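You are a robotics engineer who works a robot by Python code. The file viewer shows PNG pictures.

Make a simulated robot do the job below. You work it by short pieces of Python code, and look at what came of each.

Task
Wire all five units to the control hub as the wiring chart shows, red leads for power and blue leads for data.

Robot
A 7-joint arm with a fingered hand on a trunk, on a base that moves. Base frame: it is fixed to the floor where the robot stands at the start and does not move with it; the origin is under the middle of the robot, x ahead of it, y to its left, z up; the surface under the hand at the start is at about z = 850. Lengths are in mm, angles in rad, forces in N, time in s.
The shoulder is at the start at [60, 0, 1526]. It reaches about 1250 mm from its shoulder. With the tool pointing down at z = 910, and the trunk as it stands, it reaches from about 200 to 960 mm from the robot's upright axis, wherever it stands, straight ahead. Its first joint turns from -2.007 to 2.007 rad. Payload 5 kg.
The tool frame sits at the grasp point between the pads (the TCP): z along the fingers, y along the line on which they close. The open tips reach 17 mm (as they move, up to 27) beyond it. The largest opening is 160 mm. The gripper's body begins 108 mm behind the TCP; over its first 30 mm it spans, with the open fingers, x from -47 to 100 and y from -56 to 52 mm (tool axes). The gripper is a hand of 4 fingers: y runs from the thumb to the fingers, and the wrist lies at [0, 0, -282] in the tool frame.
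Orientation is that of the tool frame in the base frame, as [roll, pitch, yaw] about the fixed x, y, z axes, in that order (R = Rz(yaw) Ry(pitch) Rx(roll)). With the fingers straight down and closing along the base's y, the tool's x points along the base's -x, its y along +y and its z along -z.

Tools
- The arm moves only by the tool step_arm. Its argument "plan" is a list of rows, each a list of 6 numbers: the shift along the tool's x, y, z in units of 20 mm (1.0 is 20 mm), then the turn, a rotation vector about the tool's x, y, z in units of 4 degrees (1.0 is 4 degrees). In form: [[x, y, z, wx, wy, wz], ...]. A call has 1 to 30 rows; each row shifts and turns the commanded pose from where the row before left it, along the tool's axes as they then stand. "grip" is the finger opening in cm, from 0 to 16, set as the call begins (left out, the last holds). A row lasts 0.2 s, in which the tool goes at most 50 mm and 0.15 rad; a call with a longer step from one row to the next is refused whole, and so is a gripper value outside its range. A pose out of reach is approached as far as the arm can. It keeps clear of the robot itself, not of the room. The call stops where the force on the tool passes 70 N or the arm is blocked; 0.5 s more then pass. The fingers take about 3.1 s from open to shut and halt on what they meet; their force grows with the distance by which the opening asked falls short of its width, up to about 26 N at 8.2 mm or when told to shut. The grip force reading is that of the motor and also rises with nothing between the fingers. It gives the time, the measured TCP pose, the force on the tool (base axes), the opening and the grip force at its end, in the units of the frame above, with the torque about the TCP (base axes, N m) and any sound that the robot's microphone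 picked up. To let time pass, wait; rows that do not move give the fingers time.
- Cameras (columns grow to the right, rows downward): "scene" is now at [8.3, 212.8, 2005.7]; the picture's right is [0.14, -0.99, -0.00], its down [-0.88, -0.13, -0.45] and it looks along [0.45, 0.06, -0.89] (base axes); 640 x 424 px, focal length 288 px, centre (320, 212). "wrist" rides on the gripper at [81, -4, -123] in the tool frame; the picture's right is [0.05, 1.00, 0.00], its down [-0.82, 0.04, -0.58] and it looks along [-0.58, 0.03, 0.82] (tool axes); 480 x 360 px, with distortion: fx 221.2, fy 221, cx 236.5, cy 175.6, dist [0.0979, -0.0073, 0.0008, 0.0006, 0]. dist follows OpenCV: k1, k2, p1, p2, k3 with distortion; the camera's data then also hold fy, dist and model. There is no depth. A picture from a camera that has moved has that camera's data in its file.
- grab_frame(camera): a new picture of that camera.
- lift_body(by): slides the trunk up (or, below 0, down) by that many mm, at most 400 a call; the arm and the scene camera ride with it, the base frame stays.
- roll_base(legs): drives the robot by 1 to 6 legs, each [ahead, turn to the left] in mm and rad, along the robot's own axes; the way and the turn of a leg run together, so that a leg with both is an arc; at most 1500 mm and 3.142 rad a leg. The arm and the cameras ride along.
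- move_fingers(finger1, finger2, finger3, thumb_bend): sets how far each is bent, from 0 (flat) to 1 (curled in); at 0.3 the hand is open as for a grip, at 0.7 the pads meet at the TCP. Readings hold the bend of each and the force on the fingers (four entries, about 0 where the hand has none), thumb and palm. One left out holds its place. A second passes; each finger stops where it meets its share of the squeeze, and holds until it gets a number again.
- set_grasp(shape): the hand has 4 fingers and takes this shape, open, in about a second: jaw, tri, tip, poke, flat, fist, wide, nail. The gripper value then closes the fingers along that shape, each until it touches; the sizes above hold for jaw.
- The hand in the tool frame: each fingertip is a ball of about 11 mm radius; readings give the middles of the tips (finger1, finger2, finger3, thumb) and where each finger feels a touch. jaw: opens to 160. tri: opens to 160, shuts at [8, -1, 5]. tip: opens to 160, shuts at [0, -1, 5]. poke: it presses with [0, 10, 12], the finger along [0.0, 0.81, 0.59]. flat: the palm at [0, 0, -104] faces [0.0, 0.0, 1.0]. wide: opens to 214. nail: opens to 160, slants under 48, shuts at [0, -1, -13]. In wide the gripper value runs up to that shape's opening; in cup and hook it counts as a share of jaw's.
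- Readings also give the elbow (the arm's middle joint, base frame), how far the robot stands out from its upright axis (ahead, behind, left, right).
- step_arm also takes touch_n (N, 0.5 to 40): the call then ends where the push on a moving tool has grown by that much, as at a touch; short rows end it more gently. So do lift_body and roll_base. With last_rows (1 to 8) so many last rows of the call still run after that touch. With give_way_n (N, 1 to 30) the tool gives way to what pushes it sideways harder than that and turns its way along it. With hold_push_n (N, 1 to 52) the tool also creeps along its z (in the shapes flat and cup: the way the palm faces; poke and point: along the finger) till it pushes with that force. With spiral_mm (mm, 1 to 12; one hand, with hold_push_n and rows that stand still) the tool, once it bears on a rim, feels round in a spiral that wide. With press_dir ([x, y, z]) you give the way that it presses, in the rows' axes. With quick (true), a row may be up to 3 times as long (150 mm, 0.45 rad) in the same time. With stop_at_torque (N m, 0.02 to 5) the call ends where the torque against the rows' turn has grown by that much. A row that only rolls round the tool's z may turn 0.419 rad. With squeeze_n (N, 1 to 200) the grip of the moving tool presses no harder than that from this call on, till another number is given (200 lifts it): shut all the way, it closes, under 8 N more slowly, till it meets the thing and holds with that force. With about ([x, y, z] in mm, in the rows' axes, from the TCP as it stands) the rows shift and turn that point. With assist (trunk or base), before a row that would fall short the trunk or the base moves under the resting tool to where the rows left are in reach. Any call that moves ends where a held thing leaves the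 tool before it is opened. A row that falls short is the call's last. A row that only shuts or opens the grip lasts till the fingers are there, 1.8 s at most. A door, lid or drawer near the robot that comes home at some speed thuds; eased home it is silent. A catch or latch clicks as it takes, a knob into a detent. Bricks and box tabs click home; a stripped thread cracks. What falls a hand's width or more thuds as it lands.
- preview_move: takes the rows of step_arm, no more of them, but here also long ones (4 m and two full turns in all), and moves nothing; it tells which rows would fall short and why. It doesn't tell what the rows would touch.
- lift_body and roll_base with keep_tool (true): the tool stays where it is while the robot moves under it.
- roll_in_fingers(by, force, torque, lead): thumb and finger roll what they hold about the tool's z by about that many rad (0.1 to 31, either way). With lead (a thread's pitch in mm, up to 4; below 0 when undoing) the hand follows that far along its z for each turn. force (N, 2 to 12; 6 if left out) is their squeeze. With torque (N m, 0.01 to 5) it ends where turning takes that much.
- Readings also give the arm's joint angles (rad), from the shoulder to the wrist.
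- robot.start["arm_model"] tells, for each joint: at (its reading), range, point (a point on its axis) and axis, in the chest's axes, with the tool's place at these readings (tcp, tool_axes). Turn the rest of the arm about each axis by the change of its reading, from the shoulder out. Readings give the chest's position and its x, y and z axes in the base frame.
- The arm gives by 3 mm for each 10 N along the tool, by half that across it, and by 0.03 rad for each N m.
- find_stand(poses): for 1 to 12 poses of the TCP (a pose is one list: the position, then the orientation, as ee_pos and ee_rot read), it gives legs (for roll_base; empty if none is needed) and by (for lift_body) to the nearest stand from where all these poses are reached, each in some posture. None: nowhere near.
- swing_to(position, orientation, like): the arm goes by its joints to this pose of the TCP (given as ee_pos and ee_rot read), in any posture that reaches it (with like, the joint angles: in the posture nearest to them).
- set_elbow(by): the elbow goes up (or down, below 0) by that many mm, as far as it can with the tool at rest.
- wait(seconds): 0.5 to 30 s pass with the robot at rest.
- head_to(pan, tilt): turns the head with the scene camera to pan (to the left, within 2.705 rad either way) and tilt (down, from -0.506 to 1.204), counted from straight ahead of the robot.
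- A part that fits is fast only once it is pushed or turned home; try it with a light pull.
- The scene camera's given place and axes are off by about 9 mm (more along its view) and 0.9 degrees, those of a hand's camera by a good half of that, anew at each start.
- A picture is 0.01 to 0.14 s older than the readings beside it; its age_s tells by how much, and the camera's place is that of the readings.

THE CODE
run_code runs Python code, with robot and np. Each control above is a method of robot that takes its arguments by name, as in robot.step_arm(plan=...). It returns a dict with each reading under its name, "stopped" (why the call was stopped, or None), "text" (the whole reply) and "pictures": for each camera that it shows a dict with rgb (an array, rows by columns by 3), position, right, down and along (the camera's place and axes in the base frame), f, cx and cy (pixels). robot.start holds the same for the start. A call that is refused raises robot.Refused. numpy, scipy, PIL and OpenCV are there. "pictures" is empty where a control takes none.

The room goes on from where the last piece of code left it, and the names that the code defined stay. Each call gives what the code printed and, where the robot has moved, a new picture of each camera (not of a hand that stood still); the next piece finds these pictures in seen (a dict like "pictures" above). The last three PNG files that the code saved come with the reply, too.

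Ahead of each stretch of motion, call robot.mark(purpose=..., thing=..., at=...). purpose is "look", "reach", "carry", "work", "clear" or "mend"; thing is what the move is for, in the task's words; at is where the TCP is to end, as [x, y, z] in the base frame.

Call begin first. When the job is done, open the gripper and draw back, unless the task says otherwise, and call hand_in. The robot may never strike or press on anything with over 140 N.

Request:
begin()

```text
The code runs in /workdir/runs/start0.
time_s: 0.0
ee_pos: [534.3, -280.5, 1162.6]
ee_rot: [3.14, 0.0, -3.141]
force: [-0.6, -0.6, -0.9]
ft_torque: [0.0, 0.03, -0.04]
opening: 159.9
grasp_force: 0.0
shape: jaw
bend: [0.3, 0.3, 0.3, 0.3]
finger forces: [0.0, 0.0, 0.0, 0.0, 0.0, 0.0]
fingertips: [[30.2, 90.4, 7.0], [-0.3, 90.1, 7.0], [-29.3, 89.9, 7.0], [-0.5, -91.9, 3.9]]
joint angles: [0.721, 0.745, 0.223, 2.087, -0.449, 0.353, -1.702]
elbow: [343.9, -237.7, 1862.4]
trunk travel left (down, up): [-881.0, 109.0]
robot x, y, heading: [-2.4, -1.7, 0.002]
stands out: [593.0, 310.0, 350.0, 388.0]
chest position: [-0.0, 1.4, 1524.6]
chest axes: [[1.0, 0.0, -0.0001], [0.0, 1.0, 0.0001], [0.0001, -0.0001, 1.0]]
head pan, tilt: [0.141, 1.1]
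at 0 s; pictures: scene, wrist
```

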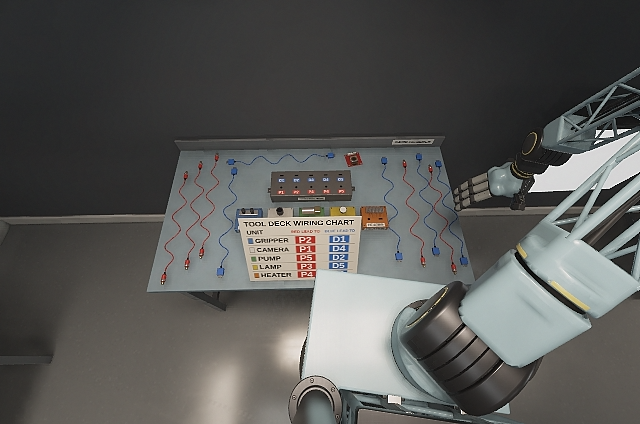

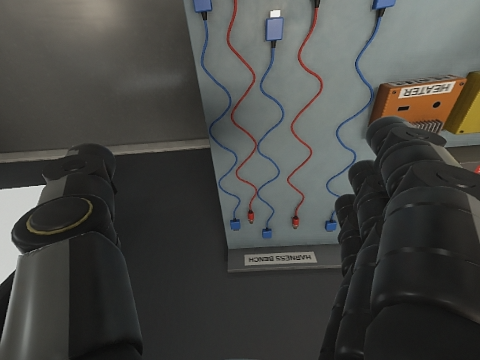

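```python
from PIL import Image
import cv2, json
print(robot.start.keys())
for k,v in robot.start.items():
    if k not in('pictures',): print(k, v)
for c,p in robot.start['pictures'].items():
    print(c,{k:v for k,v in p.items() if k!='rgb'})
im=robot.start['pictures']['scene']['rgb']
Image.fromarray(im[125:305,140:480]).resize((1700,900),Image.LANCZOS).save('s0.png')
im=robot.start['pictures']['wrist']['rgb']
Image.fromarray(im).resize((1440,1080),Image.LANCZOS).save('w0.png')
```

```text
dict_keys(['stopped', 'text', 'time_s', 'ee_pos', 'ee_rot', 'force', 'ft_torque', 'opening', 'grasp_force', 'shape', 'bend', 'finger forces', 'fingertips', 'joint angles', 'elbow', 'trunk travel left (down, up)', 'robot x, y, heading', 'stands out', 'chest position', 'chest axes', 'head pan, tilt', 'pictures', 'arm_model'])
stopped None
text time_s: 0.0
ee_pos: [534.3, -280.5, 1162.6]
ee_rot: [3.14, 0.0, -3.141]
force: [-0.6, -0.6, -0.9]
ft_torque: [0.0, 0.03, -0.04]
opening: 159.9
grasp_force: 0.0
shape: jaw
bend: [0.3, 0.3, 0.3, 0.3]
finger forces: [0.0, 0.0, 0.0, 0.0, 0.0, 0.0]
fingertips: [[30.2, 90.4, 7.0], [-0.3, 90.1, 7.0], [-29.3, 89.9, 7.0], [-0.5, -91.9, 3.9]]
joint angles: [0.721, 0.745, 0.223, 2.087, -0.449, 0.353, -1.702]
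elbow: [343.9, -237.7, 1862.4]
trunk travel left (down, up): [-881.0, 109.0]
robot x, y, heading: [-2.4, -1.7, 0.002]
stands out: [593.0, 310.0, 350.0, 388.0]
chest position: [-0.0, 1.4, 1524.6]
chest axes: [[1.0, 0.0, -0.0001], [0.0, 1.0, 0.0001], [0.0001, -0.0001, 1.0]]
head pan, tilt: [0.141, 1.1]
time_s 0.0
ee_pos [534.3, -280.5, 1162.6]
ee_rot [3.14, 0.0, -3.141]
force [-0.6, -0.6, -0.9]
ft_torque [0.0, 0.03, -0.04]
opening 159.9
grasp_force 0.0
shape jaw
bend [0.3, 0.3, 0.3, 0.3]
finger forces [0.0, 0.0, 0.0, 0.0, 0.0, 0.0]
fingertips [[30.2, 90.4, 7.0], [-0.3, 90.1, 7.0], [-29.3, 89.9, 7.0], [-0.5, -91.9, 3.9]]
joint angles [0.721, 0.745, 0.223, 2.087, -0.449, 0.353, -1.702]
elbow [343.9, -237.7, 1862.4]
trunk travel left (down, up) [-881.0, 109.0]
robot x, y, heading [-2.4, -1.7, 0.002]
stands out [593.0, 310.0, 350.0, 388.0]
chest position [-0.0, 1.4, 1524.6]
chest axes [[1.0, 0.0, -0.0001], [0.0, 1.0, 0.0001], [0.0001, -0.0001, 1.0]]
head pan, tilt [0.141, 1.1]
arm_model {'at': [0.72117, 0.74526, 0.22427, 2.08829, -0.44785, 0.35308, -1.70239], 'range': [[-1.95477, 1.95477], [-0.31416, 2.70526], [-2.56563, 2.56563], [0.03491, 2.56563], [-2.86234, 2.86234], [-2.00713, 2.00713], [-3.00197, 3.00197]], 'point': [[59.9, 0.1, -99.9], [59.9, 0.1, 0.1], [136.2, -66.9, 110.2], [343.7, -236.6, 338.4], [428.1, -266.5, 213.6], [535.7, -280.5, -80.4], [535.8, -280.4, -150.4]], 'axis': [[0.0001, -0.0001, -1.0], [0.6602, 0.7511, 0.0], [0.5093, -0.4476, 0.735], [0.5209, 0.8402, 0.1508], [0.3434, -0.0446, -0.9381], [0.1312, 0.9914, 0.0009], [0.0006, 0.0008, -1.0]], 'slides': [False, False, False, False, False, False, False], 'tcp': [535.9, -280.2, -362.1], 'tool_axes': [[-1.0, -0.0001, -0.0006], [-0.0001, 1.0, 0.0008], [0.0006, 0.0008, -1.0]]}
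scene {'position': array([   8.3,  212.8, 2005.7]), 'right': array([ 1.408e-01, -9.900e-01, -1.000e-04]), 'down': array([-0.8825, -0.1254, -0.4534]), 'along': array([ 0.4488,  0.0639, -0.8913]), 'f': 287.8, 'cx': 320.0, 'cy': 212.0, 'age_s': 0.028}
wrist {'position': array([ 454.8, -283.9, 1285.5]), 'right': array([-0.051 ,  0.9987,  0.0011]), 'down': array([0.8156, 0.041 , 0.5772]), 'along': array([ 0.5764,  0.0303, -0.8166]), 'f': 221.2, 'cx': 236.5, 'cy': 175.6, 'fy': 221.0, 'dist': array([ 0.0979, -0.0073,  0.0008,  0.0006,  0.    ]), 'model': 'radial', 'age_s': 0.043}
at 0 s; pictures: s0.png, w0.png
```

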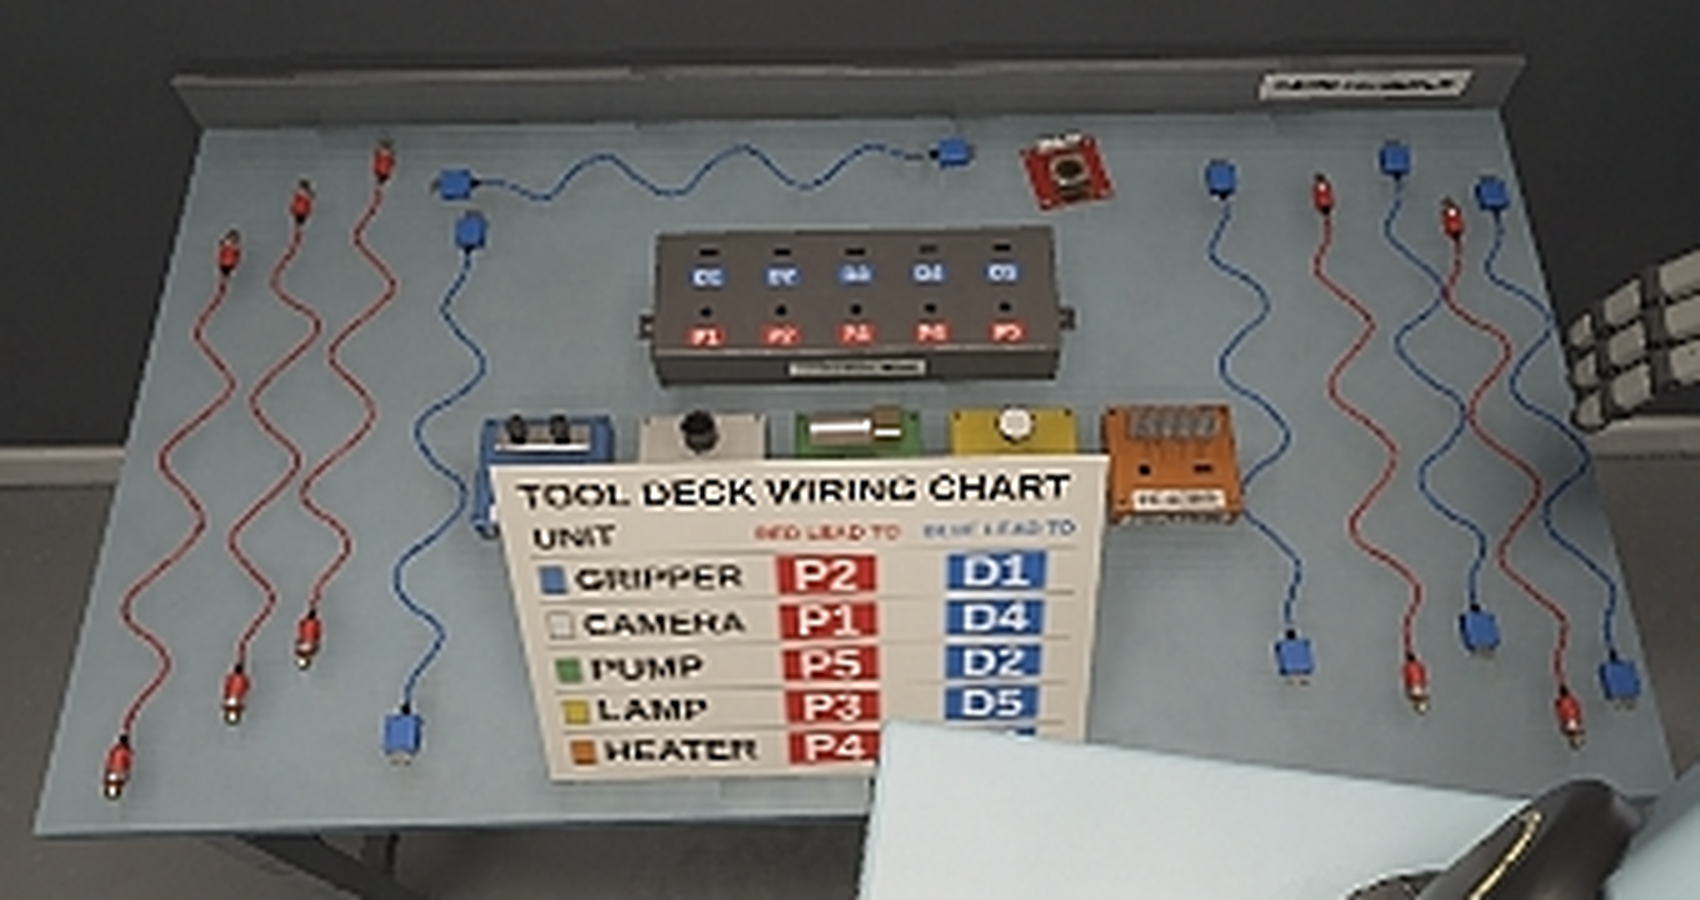

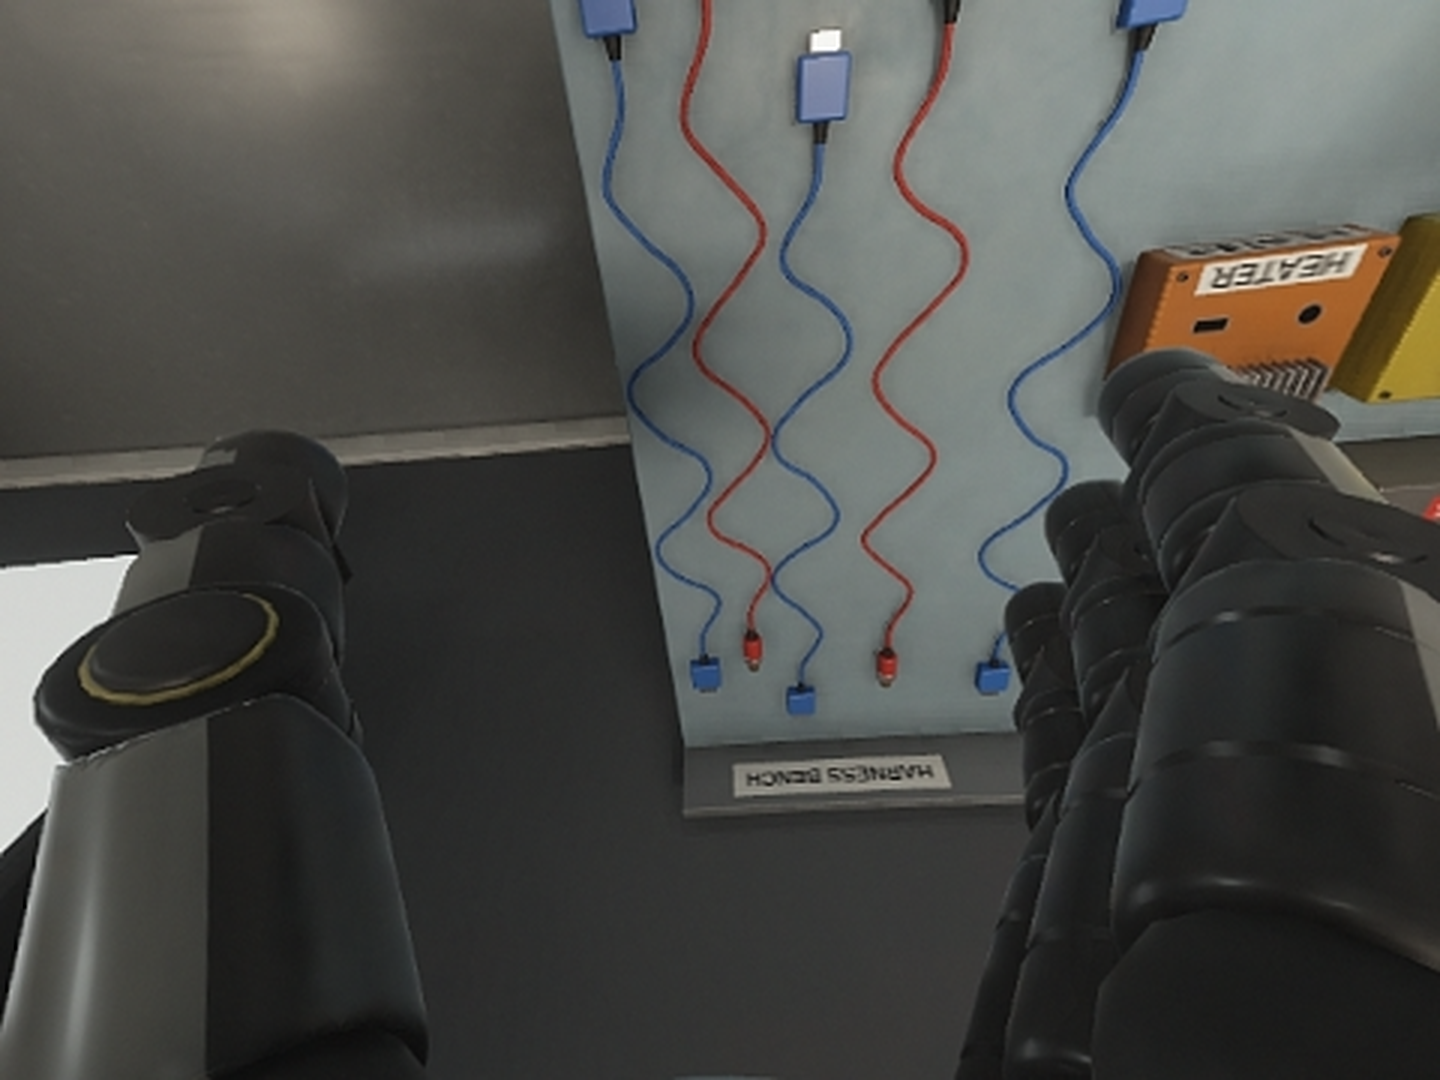

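```python
from scipy.spatial.transform import Rotation as Rot
np.set_printoptions(precision=2,suppress=True,linewidth=160)
def Kd(p):
    K=np.array([[p['f'],0,p['cx']],[0,p.get('fy',p['f']),p['cy']],[0,0,1.]])
    return K, np.array(p.get('dist',np.zeros(5)),float)
def Rc(p): return np.stack([p['right'],p['down'],p['along']],1)
def ray(p,uv):
    K,d=Kd(p)
    n=cv2.undistortPoints(np.array(uv,float).reshape(-1,1,2),K,d).reshape(-1,2)
    v=np.c_[n,np.ones(len(n))]@Rc(p).T
    return v/np.linalg.norm(v,axis=1,keepdims=True)
def onz(p,uv,z):
    v=ray(p,uv); o=np.array(p['position'])
    r=o+v*((z-o[2])/v[:,2])[:,None]
    return r[0] if np.ndim(uv)==1 else r
def proj(p,X):
    K,d=Kd(p)
    Xc=(np.array(X,float).reshape(-1,3)-p['position'])@Rc(p)
    uv,_=cv2.projectPoints(Xc,np.zeros(3),np.zeros(3),K,d)
    uv=uv.reshape(-1,2)
    return uv[0] if np.ndim(X)==1 else uv
def tri(obs):
    A=np.zeros((3,3));b=np.zeros(3)
    for p,uv in obs:
        v=ray(p,uv)[0];M=np.eye(3)-np.outer(v,v);A+=M;b+=M@p['position']
    X=np.linalg.solve(A,b)
    return X,[np.round(proj(p,X)-uv,1) for p,uv in obs]
def crop(p,box,s,name):
    x0,y0,x1,y1=box
    im=p['rgb'] if isinstance(p,dict) else p
    Image.fromarray(im[y0:y1,x0:x1]).resize((int((x1-x0)*s),int((y1-y0)*s)),Image.BICUBIC).save(name)
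S0=robot.start['pictures']['scene'];W0=robot.start['pictures']['wrist']
def s5(u,v): return (140+u/5-0.5,125+v/5-0.5)
def w3(u,v): return (u/3-0.5,v/3-0.5)
for n,uv in dict(FL=(37,833),BL=(205,130),BR=(1500,112),FR=(1672,790)).items(): print(n,onz(S0,s5(*uv),850))
print(onz(W0,w3(685,748),850))
for n,a,b in [('heaterD',(1203,468),(1210,325)),('heaterP',(1144,470),(1309,314)),('b',(1478,630),(823,87)),('b far',(1395,160),(801,698)),('r far',(1324,195),(886,665)),('BR',(1500,112),(685,748))]:
    print(n,tri([(S0,s5(*a)),(W0,w3(*b))]))
for n,uv in dict(TL=(490,466),TR=(1107,456),BL=(553,779)).items():
    print(n,[onz(S0,s5(*uv),z) for z in (850,900,950,1000,1050)])
for n,uv in dict(P1=(706,312),P5=(1005,307),D1=(708,252),D5=(1002,247)).items(): print(n,onz(S0,s5(*uv),890))
fr=[robot.grab_frame(camera='scene') for i in range(6)]
print(fr[0].keys())
```

```text
FL [146.6 923.7 850. ]
BL [ 836.32 1042.89  850.  ]
BR [1044.  -254.3  850. ]
FR [ 363.3  -359.29  850.  ]
[1041.67 -280.45  850.  ]
heaterD (array([586.61,  28.41, 866.1 ]), [array([0.1, 0.6]), array([-0. ,  1.5])])
heaterP (array([578.43,  79.72, 866.  ]), [array([0. , 0.4]), array([-0.,  1.])])
b (array([ 477.15, -217.83,  839.57]), [array([0.9, 1.3]), array([1.7, 3.9])])
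b far (array([1000.14, -160.18,  812.94]), [array([ 0.2, -0.3]), array([ 0.2, -0.5])])
r far (array([937.55, -85.4 , 821.71]), [array([ 0.1, -0.2]), array([ 0.1, -0.3])])
BR (array([1088.63, -276.55,  808.3 ]), [array([ 1., -1.]), array([ 1.1, -1.7])])
TL [array([510.2 , 655.96, 850.  ]), array([488.48, 636.79, 900.  ]), array([466.77, 617.62, 950.  ]), array([ 445.05,  598.44, 1000.  ]), array([ 423.34,  579.27, 1050.  ])]
TR [array([597.61, 111.8 , 850.  ]), array([572.11, 116.17, 900.  ]), array([546.61, 120.54, 950.  ]), array([ 521.12,  124.91, 1000.  ]), array([ 495.62,  129.28, 1050.  ])]
BL [array([245.68, 530.5 , 850.  ]), array([235.41, 516.75, 900.  ]), array([225.14, 503.01, 950.  ]), array([ 214.87,  489.26, 1000.  ]), array([ 204.6 ,  475.52, 1050.  ])]
P1 [671.82 487.91 890.  ]
P5 [715.45 219.04 890.  ]
D1 [736.43 499.32 890.  ]
D5 [780.52 228.97 890.  ]
dict_keys(['stopped', 'text', 'taken', 'pictures'])
at 0 s; pictures: none, as the robot has not moved
```

```python
def grab(cam,n=4):
    fs=[robot.grab_frame(camera=cam)['pictures'][cam] for i in range(n)]
    p=dict(fs[-1]); p['rgb']=np.clip(np.mean([f['rgb'].astype(float) for f in fs],0)+.5,0,255).astype(np.uint8)
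    return p
S0=grab('scene',8);W0=grab('wrist',8)
crop(S0,(225,160,405,300),9,'s1.png')
crop(W0,(170,0,480,160),5,'w1.png')
from scipy.optimize import least_squares
TL,TR,BL=s5(490,466),s5(1107,456),s5(553,779)
RB=s5(1087,740)
bl=onz(S0,BL,850)
for z in (900,950,1000,1025,1050,1100):
    tl=onz(S0,TL,z);tr=onz(S0,TR,z)
    e=(tr-tl);d=bl-tl
    print(z,tl,tr,np.linalg.norm(e),np.linalg.norm(d),np.degrees(np.arccos(e@d/np.linalg.norm(e)/np.linalg.norm(d))), proj(S0,tr+d*0.9),RB)
```

```text
900 [488.48 636.79 900.  ] [572.11 116.17 900.  ] 527.2916095584435 269.72085736146664 75.74051659649095 [378.9 271.4] (356.9, 272.5)
950 [466.77 617.62 950.  ] [546.61 120.54 950.  ] 503.44736566053075 257.81467429081096 78.60213363795661 [373.68 271.76] (356.9, 272.5)
1000 [ 445.05  598.44 1000.  ] [ 521.12  124.91 1000.  ] 479.60312176261795 258.58394902373306 82.11740258532862 [368.42 272.13] (356.9, 272.5)
1025 [ 434.2   588.86 1025.  ] [ 508.37  127.09 1025.  ] 467.6809998136616 263.75861130048287 83.96730580005153 [365.76 272.31] (356.9, 272.5)
1050 [ 423.34  579.27 1050.  ] [ 495.62  129.28 1050.  ] 455.7588778647052 271.921124841193 85.78695379586253 [363.09 272.49] (356.9, 272.5)
1100 [ 401.63  560.1  1100.  ] [ 470.13  133.65 1100.  ] 431.91463396679245 296.1329508957928 89.13117069417835 [357.72 272.87] (356.9, 272.5)
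at 0 s; pictures: s1.png, w1.png
```

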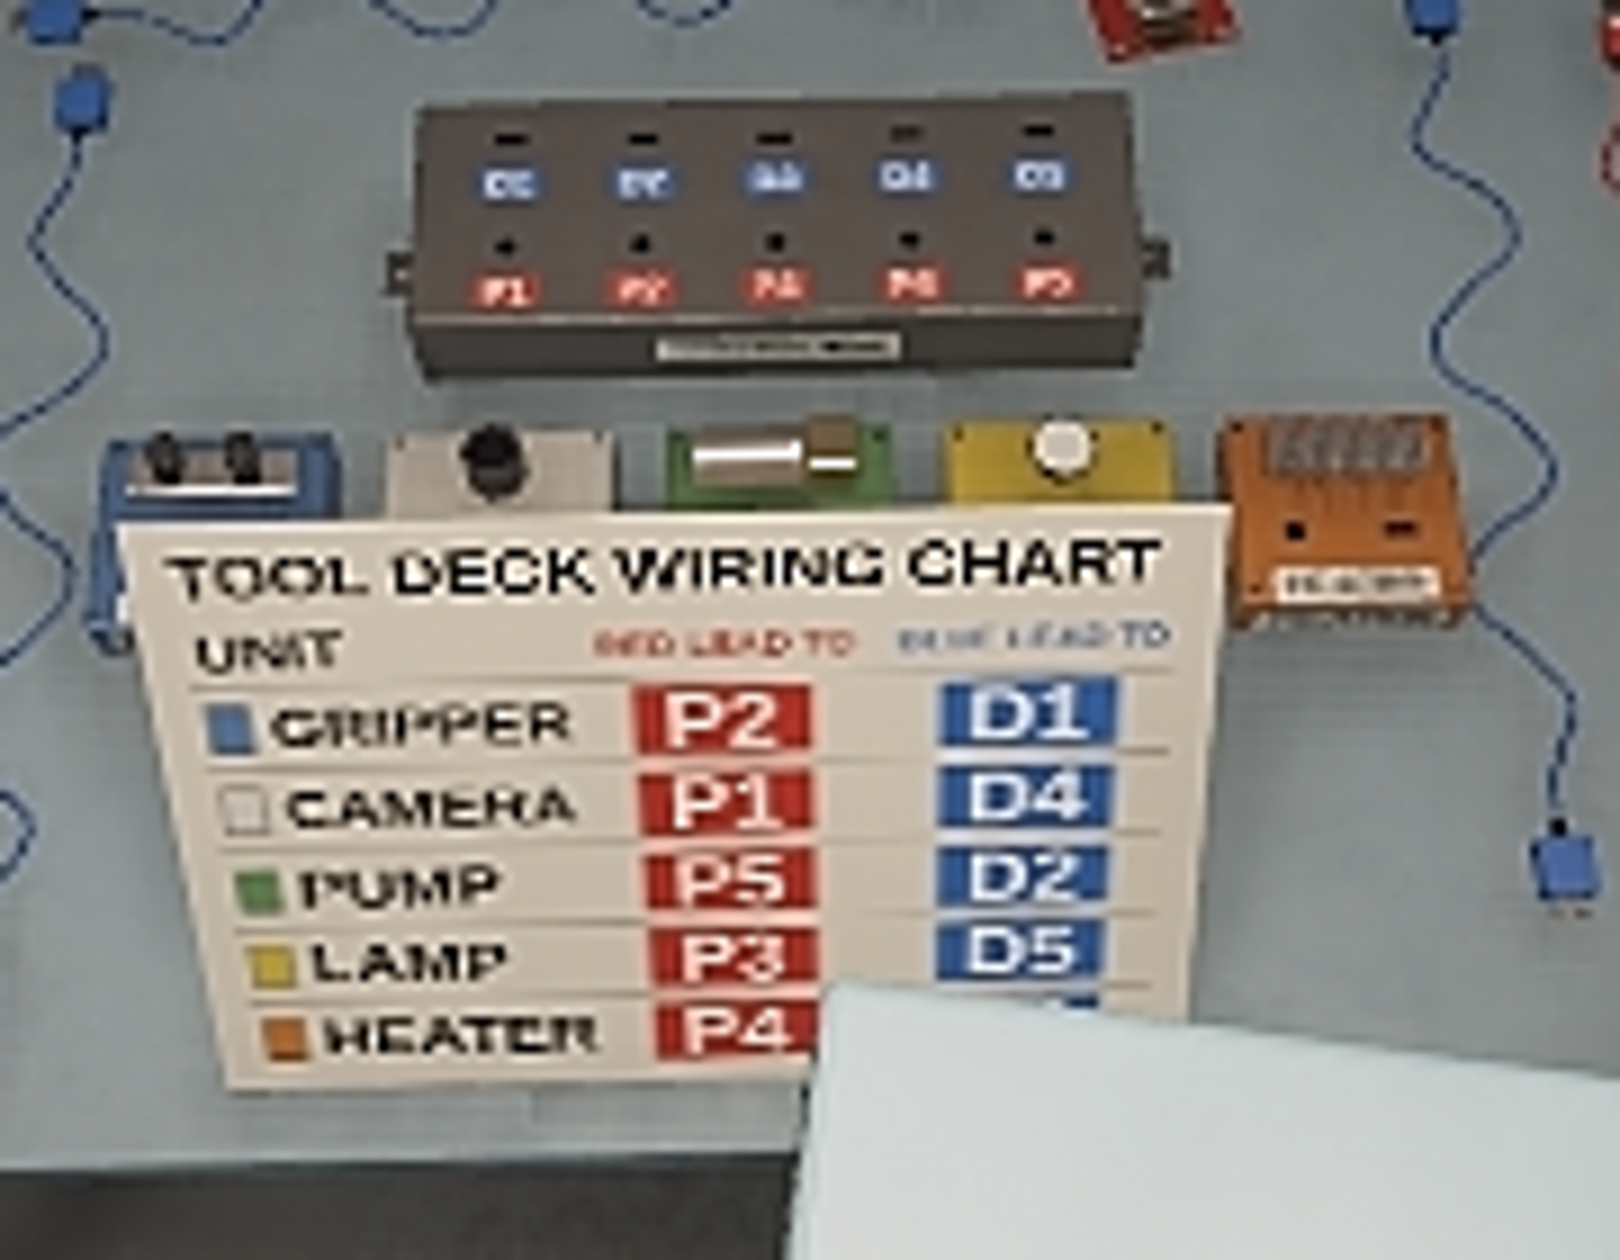

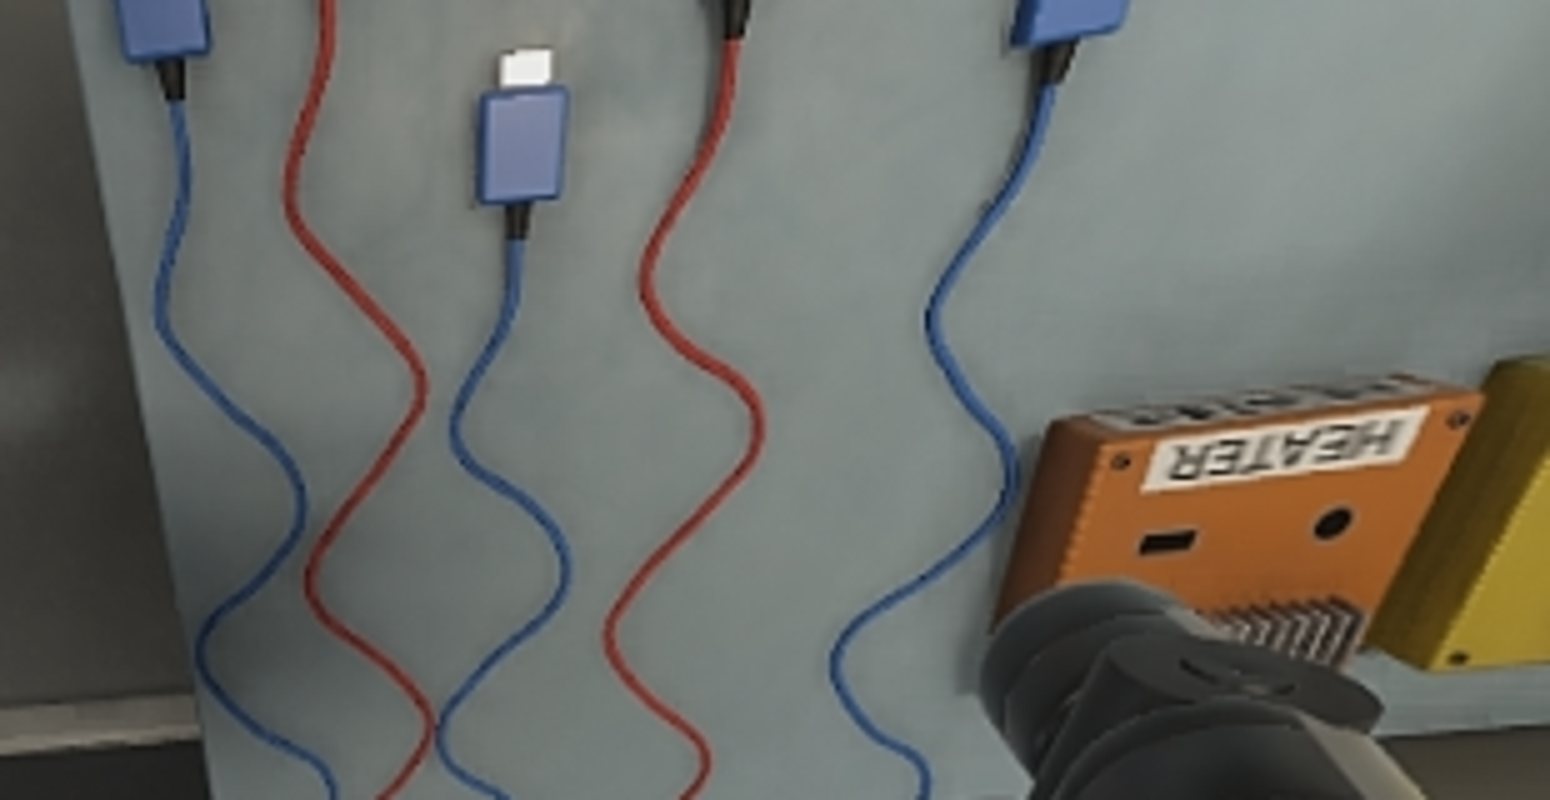

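```python
robot.mark(purpose='reach',thing='plug of a lead',at=[534,-280,1163])
r=robot.set_grasp(shape='tip')
print(r['text'])
S=grab('scene');W=grab('wrist')
crop(S,(420,110,580,240),8,'s1.png')
```

```text
time_s: 0.9
ee_pos: [534.3, -280.5, 1162.6]
ee_rot: [3.14, 0.0, -3.141]
force: [-1.2, -0.4, -0.1]
ft_torque: [0.0, -0.03, -0.01]
opening: 159.9
grasp_force: 0.2
shape: tip
bend: [0.03, 0.3, 0.03, 0.25]
finger forces: [0.0, 0.1, 0.1, 0.0, 0.1, 0.0]
fingertips: [[30.1, 122.7, -13.7], [-0.3, 90.1, 7.0], [-30.1, 122.7, -13.3], [0.2, -93.4, 3.5]]
joint angles: [0.721, 0.745, 0.225, 2.087, -0.447, 0.353, -1.703]
elbow: [343.9, -237.7, 1862.4]
trunk travel left (down, up): [-881.0, 109.0]
robot x, y, heading: [-2.4, -1.7, 0.002]
stands out: [593.0, 310.0, 350.0, 389.0]
chest position: [-0.0, 1.4, 1524.6]
chest axes: [[1.0, 0.0, -0.0001], [0.0, 1.0, 0.0001], [0.0001, -0.0001, 1.0]]
head pan, tilt: [0.141, 1.1]
at 1 s; pictures: scene, wrist, s1.png
```

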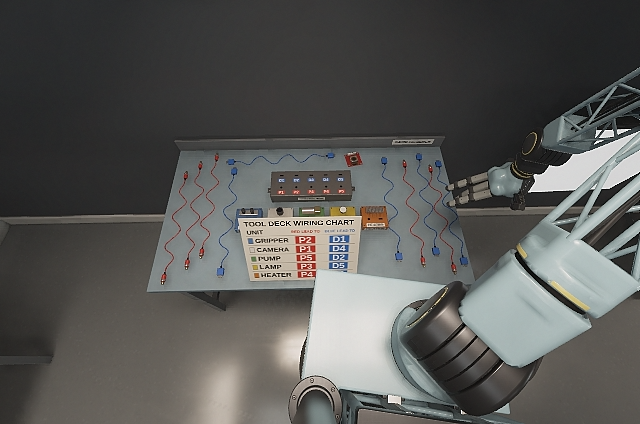

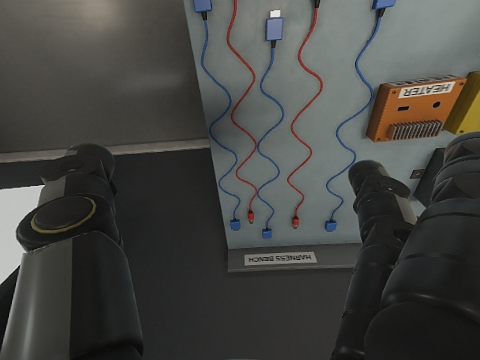

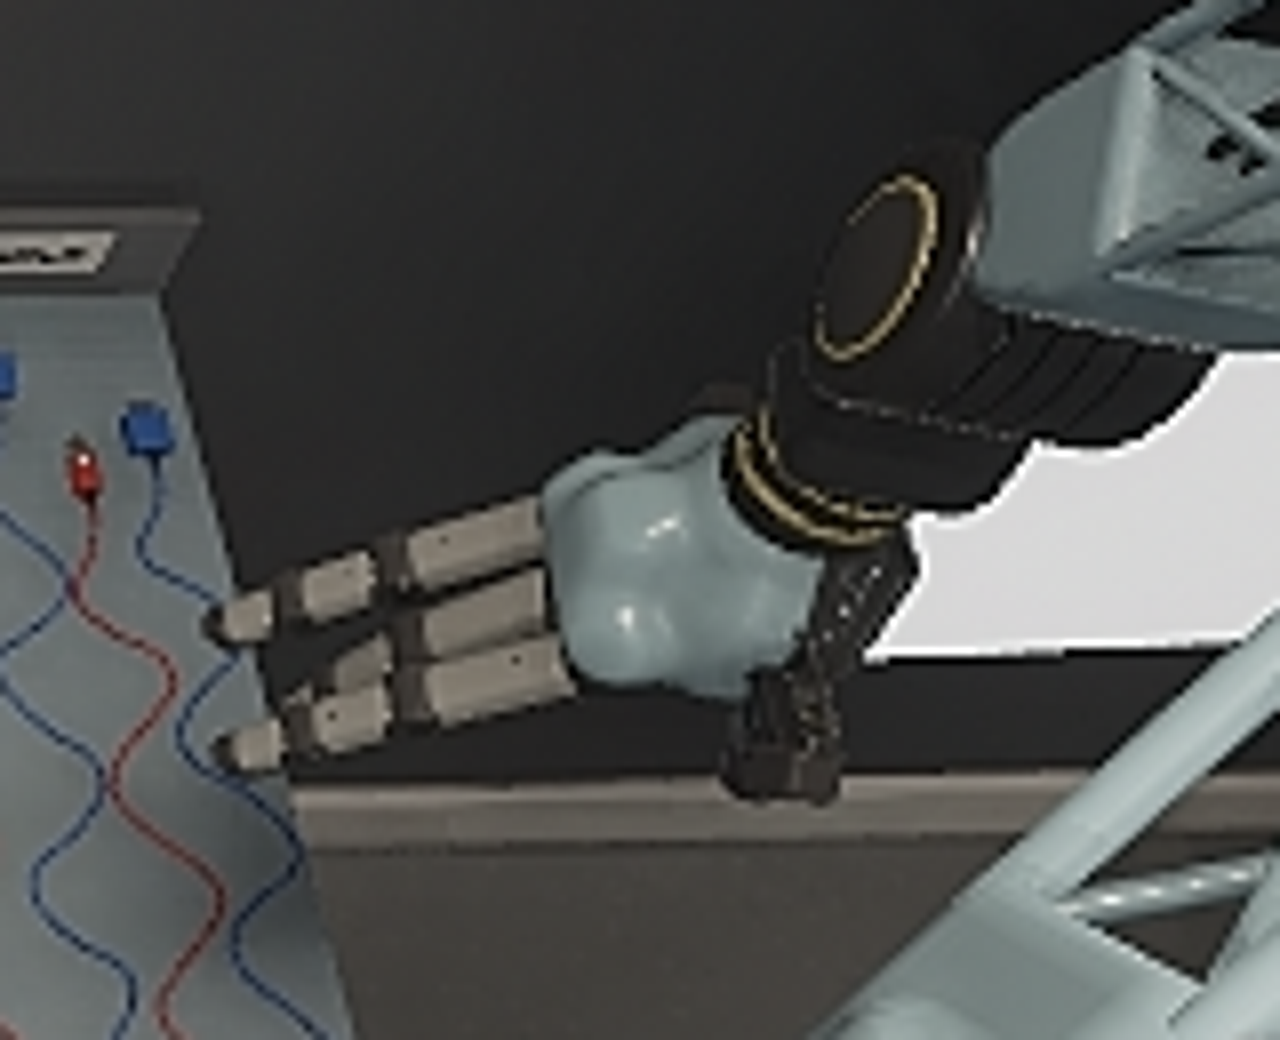

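```python
def show(r,keys=('stopped','time_s','ee_pos','ee_rot','force','ft_torque','opening','grasp_force','bend','finger forces','fingertips','joint angles')):
    for k in keys:
        if k in r: print(k,r[k],end=' | ')
    print()
r=robot.step_arm(plan=[[0]*6],grip=4.6); show(r)
Wa=grab('wrist')
r=robot.move_fingers(finger1=1.0,finger3=1.0); print(r['text'])
S=grab('scene');W=grab('wrist')
crop(S,(420,110,580,240),8,'s1.png')
Image.fromarray(np.hstack([Wa['rgb'],W['rgb']])).resize((1920,720),Image.BICUBIC).save('w1.png')
```

```text
stopped None | time_s 4.0 | ee_pos [534.3, -280.5, 1162.6] | ee_rot [3.14, 0.0, -3.141] | force [-0.1, 0.0, -1.0] | ft_torque [0.0, 0.0, -0.02] | opening 47.1 | grasp_force 0.0 | bend [0.02, 0.59, 0.02, 0.58] | finger forces [0.0, 0.0, 0.0, 0.0, 0.1, 0.0] | fingertips [[30.1, 122.7, -13.7], [0.3, 32.7, 6.1], [-30.1, 122.7, -13.3], [0.3, -35.6, 4.5]] | joint angles [0.721, 0.745, 0.223, 2.089, -0.449, 0.353, -1.702] | 
time_s: 5.2
ee_pos: [534.3, -280.5, 1162.6]
ee_rot: [3.14, 0.0, -3.141]
force: [0.2, 0.3, -0.2]
mean force: [-0.04, -0.26, -0.05]
ft_torque: [0.0, -0.01, 0.0]
opening: 107.5
grasp_force: 0.0
shape: fingers
bend: [0.33, 0.59, 0.33, 0.58]
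finger forces: [0.0, 0.0, 0.0, 0.0, 0.0, 0.0]
fingertips: [[30.3, 81.7, 10.7], [0.3, 32.7, 6.1], [-29.7, 81.6, 11.3], [0.3, -35.6, 4.5]]
joint angles: [0.721, 0.745, 0.223, 2.089, -0.449, 0.353, -1.702]
elbow: [343.9, -237.7, 1862.4]
trunk travel left (down, up): [-881.0, 109.0]
robot x, y, heading: [-2.4, -1.7, 0.002]
stands out: [593.0, 310.0, 350.0, 367.0]
chest position: [-0.0, 1.4, 1524.6]
chest axes: [[1.0, 0.0, -0.0001], [0.0, 1.0, 0.0001], [0.0001, -0.0001, 1.0]]
head pan, tilt: [0.141, 1.1]
at 5 s; pictures: scene, wrist, s1.png, w1.png
```

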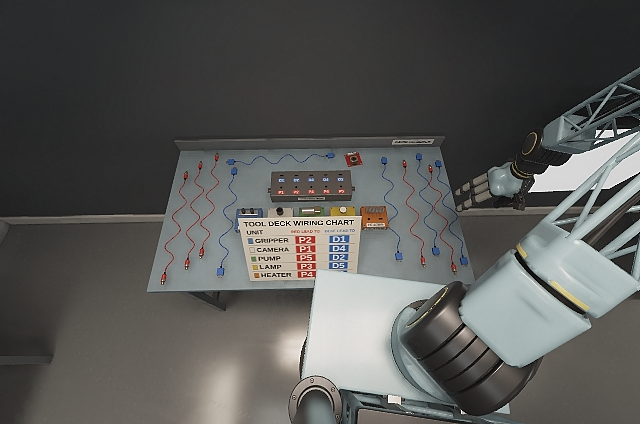

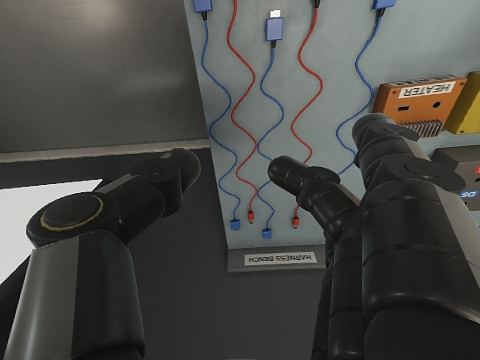

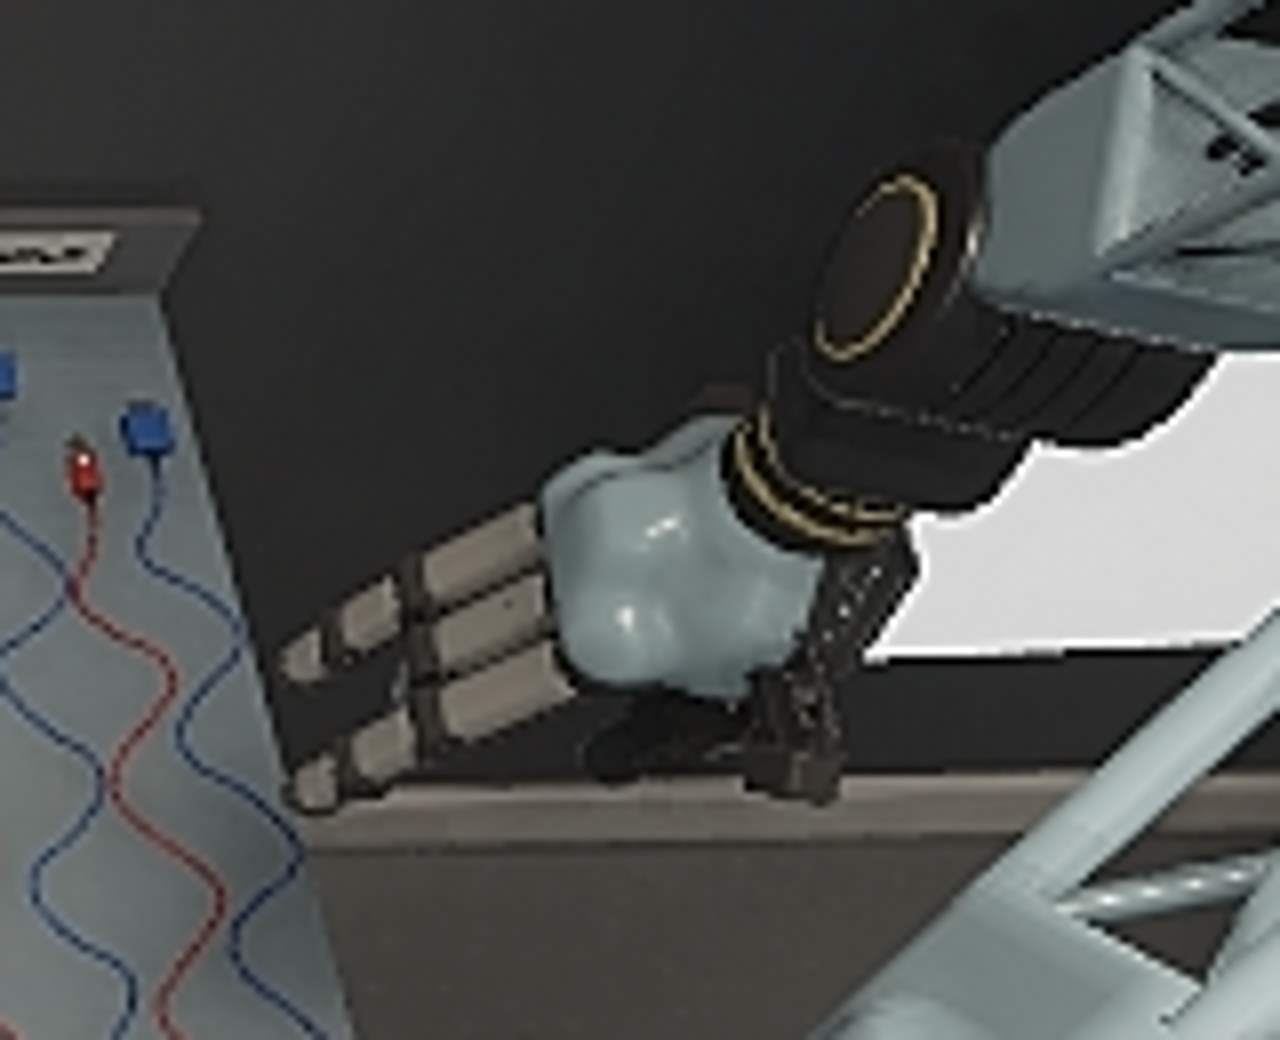

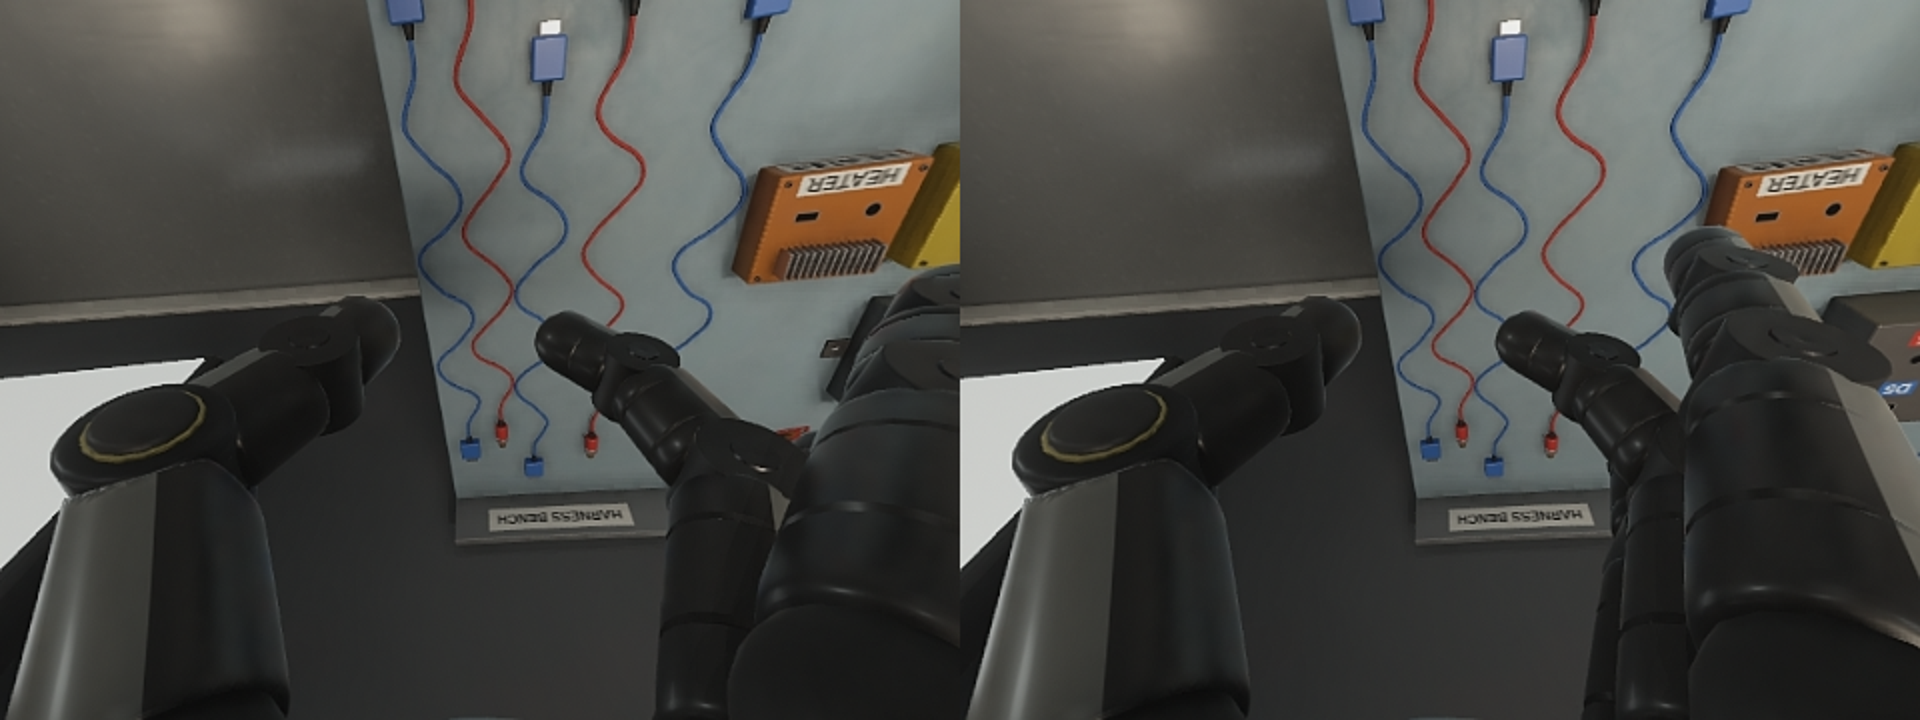

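```python
for i in range(3):
    r=robot.wait(seconds=0.8); show(r,('time_s','opening','bend','fingertips','shape'))
S=grab('scene');W=grab('wrist')
crop(S,(420,110,580,240),8,'s1.png')
crop(W,(0,0,480,360),3,'w1.png')
```

```text
time_s 6.0 | opening 70.5 | bend [0.51, 0.59, 0.51, 0.58] | fingertips [[29.9, 42.6, 17.0], [0.3, 32.7, 6.1], [-29.7, 42.4, 16.4], [0.3, -35.6, 4.5]] | shape fingers | 
time_s 6.8 | opening 35.4 | bend [0.71, 0.59, 0.71, 0.58] | fingertips [[30.2, 4.5, 10.3], [0.3, 32.7, 6.1], [-30.3, 3.9, 9.8], [0.3, -35.6, 4.5]] | shape fingers | 
time_s 7.6 | opening 24.9 | bend [0.77, 0.59, 0.77, 0.58] | fingertips [[29.3, -10.1, 0.7], [0.3, 32.7, 6.1], [-30.4, -9.6, 1.3], [0.3, -35.6, 4.5]] | shape fingers |
at 8 s; pictures: scene, wrist, s1.png, w1.png
```

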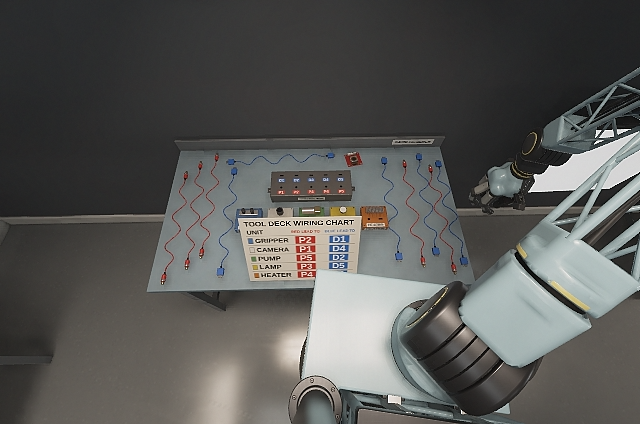

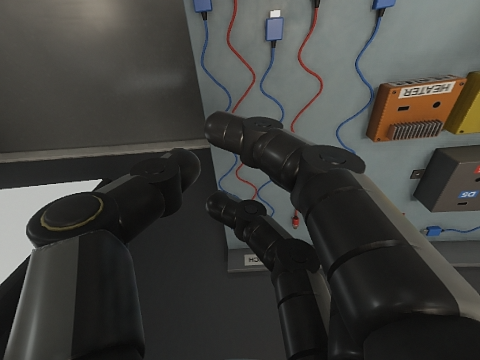

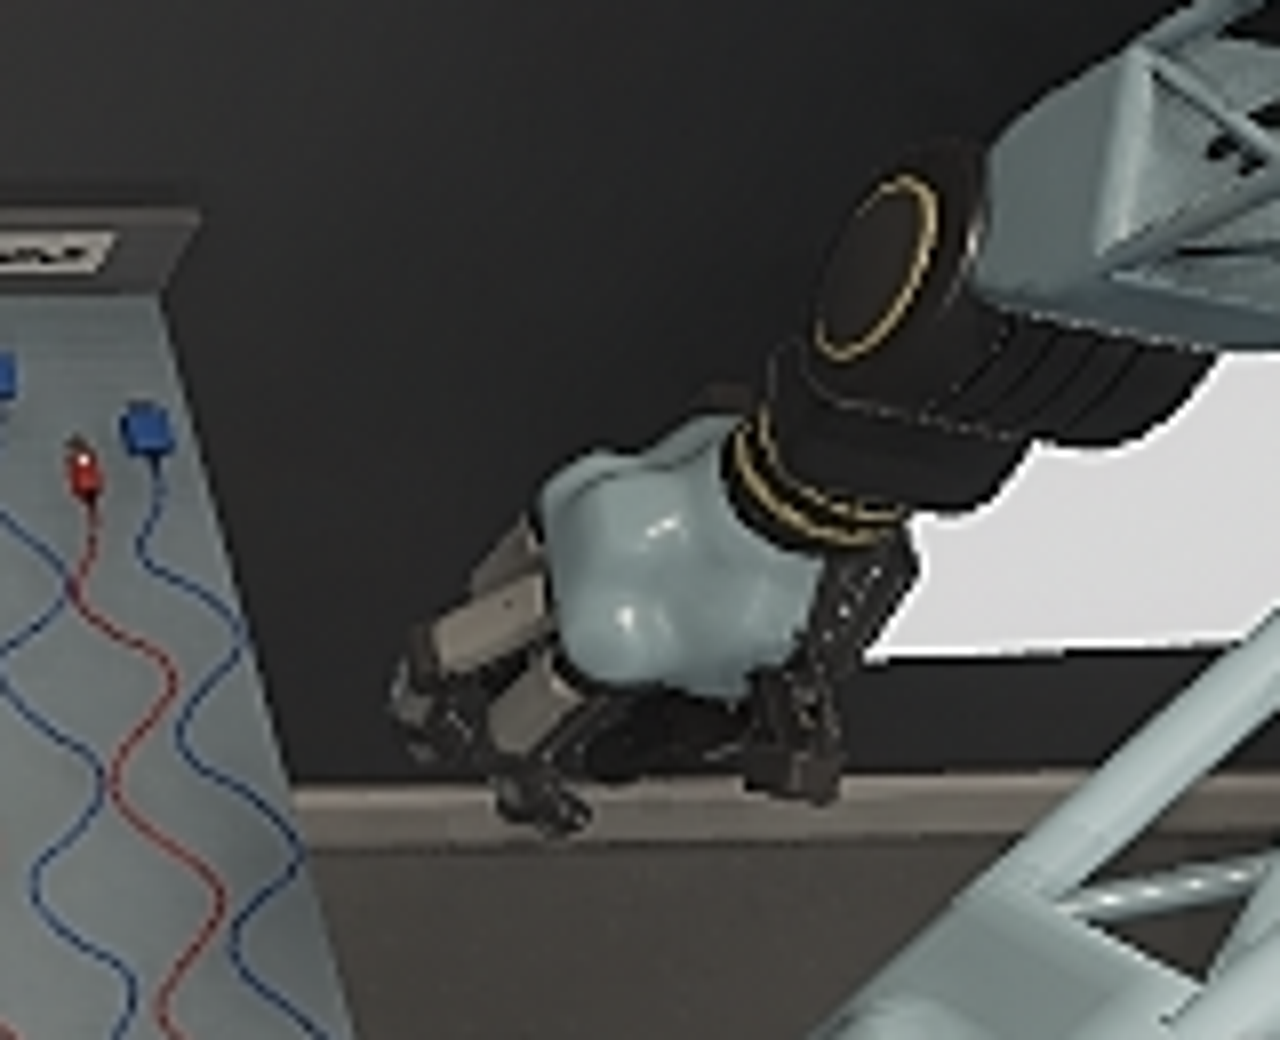

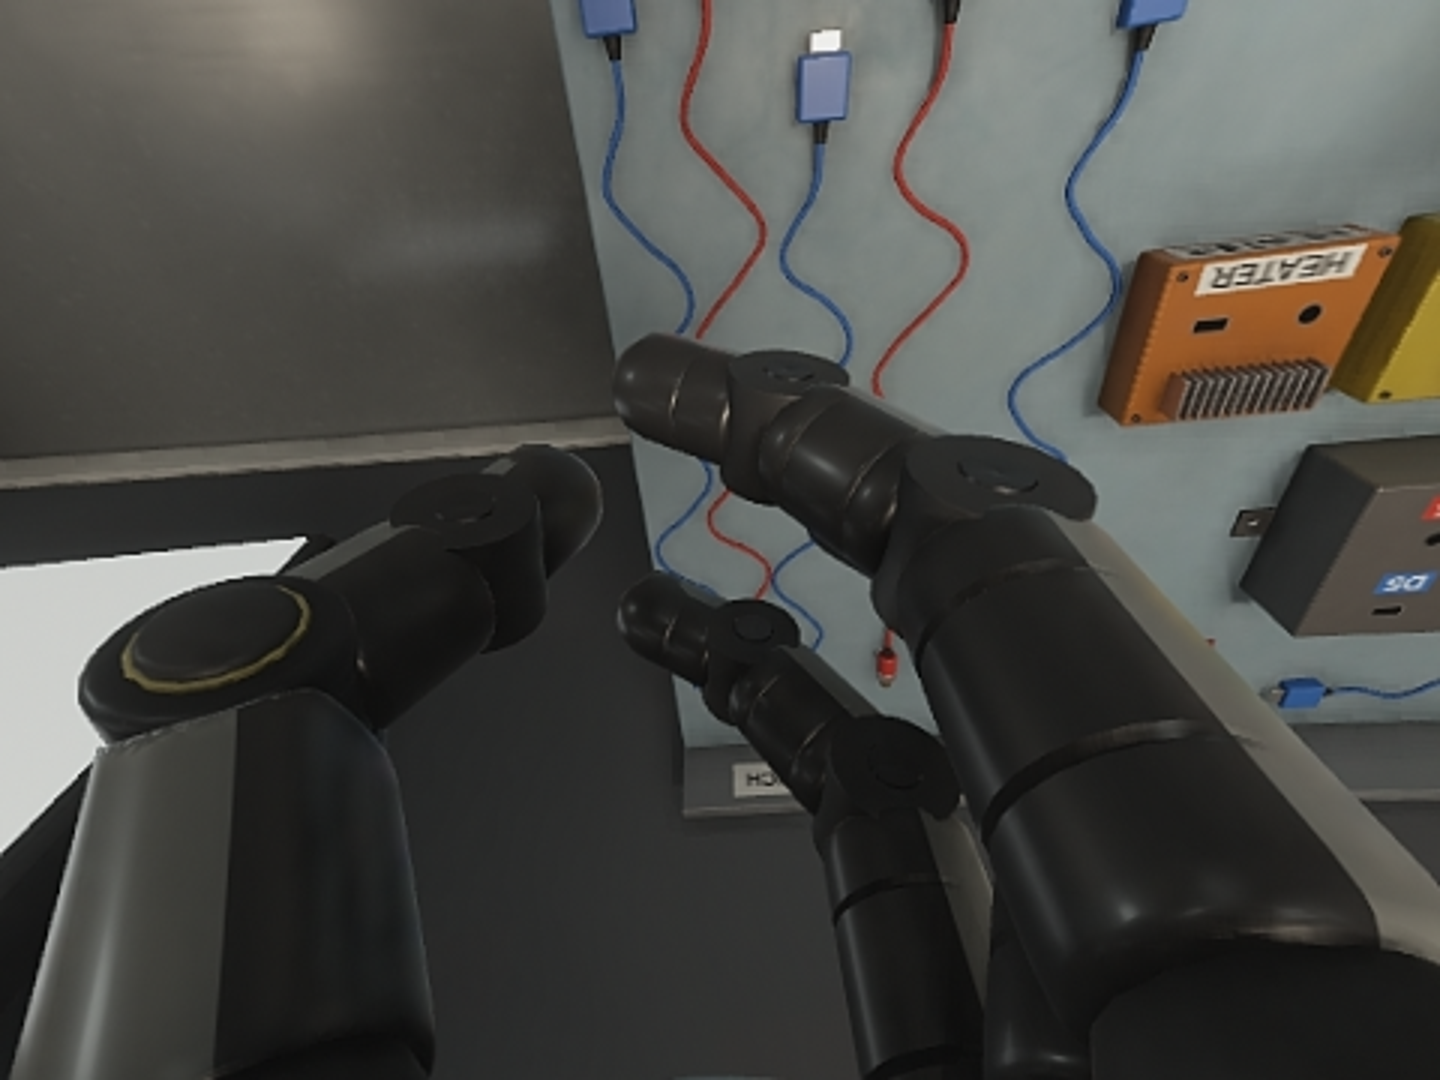

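```python
r=robot.wait(seconds=1.5); show(r,('time_s','opening','bend','fingertips','shape','finger forces'))
```

```text
time_s 9.1 | opening 24.9 | bend [0.86, 0.59, 0.86, 0.58] | fingertips [[30.5, -22.1, -18.3], [0.3, 32.7, 6.1], [-30.4, -21.7, -18.4], [0.3, -35.6, 4.5]] | shape fingers | finger forces [0.0, 0.1, 0.0, 0.0, 0.1, 0.1] |
at 9 s; pictures: scene, wrist
```

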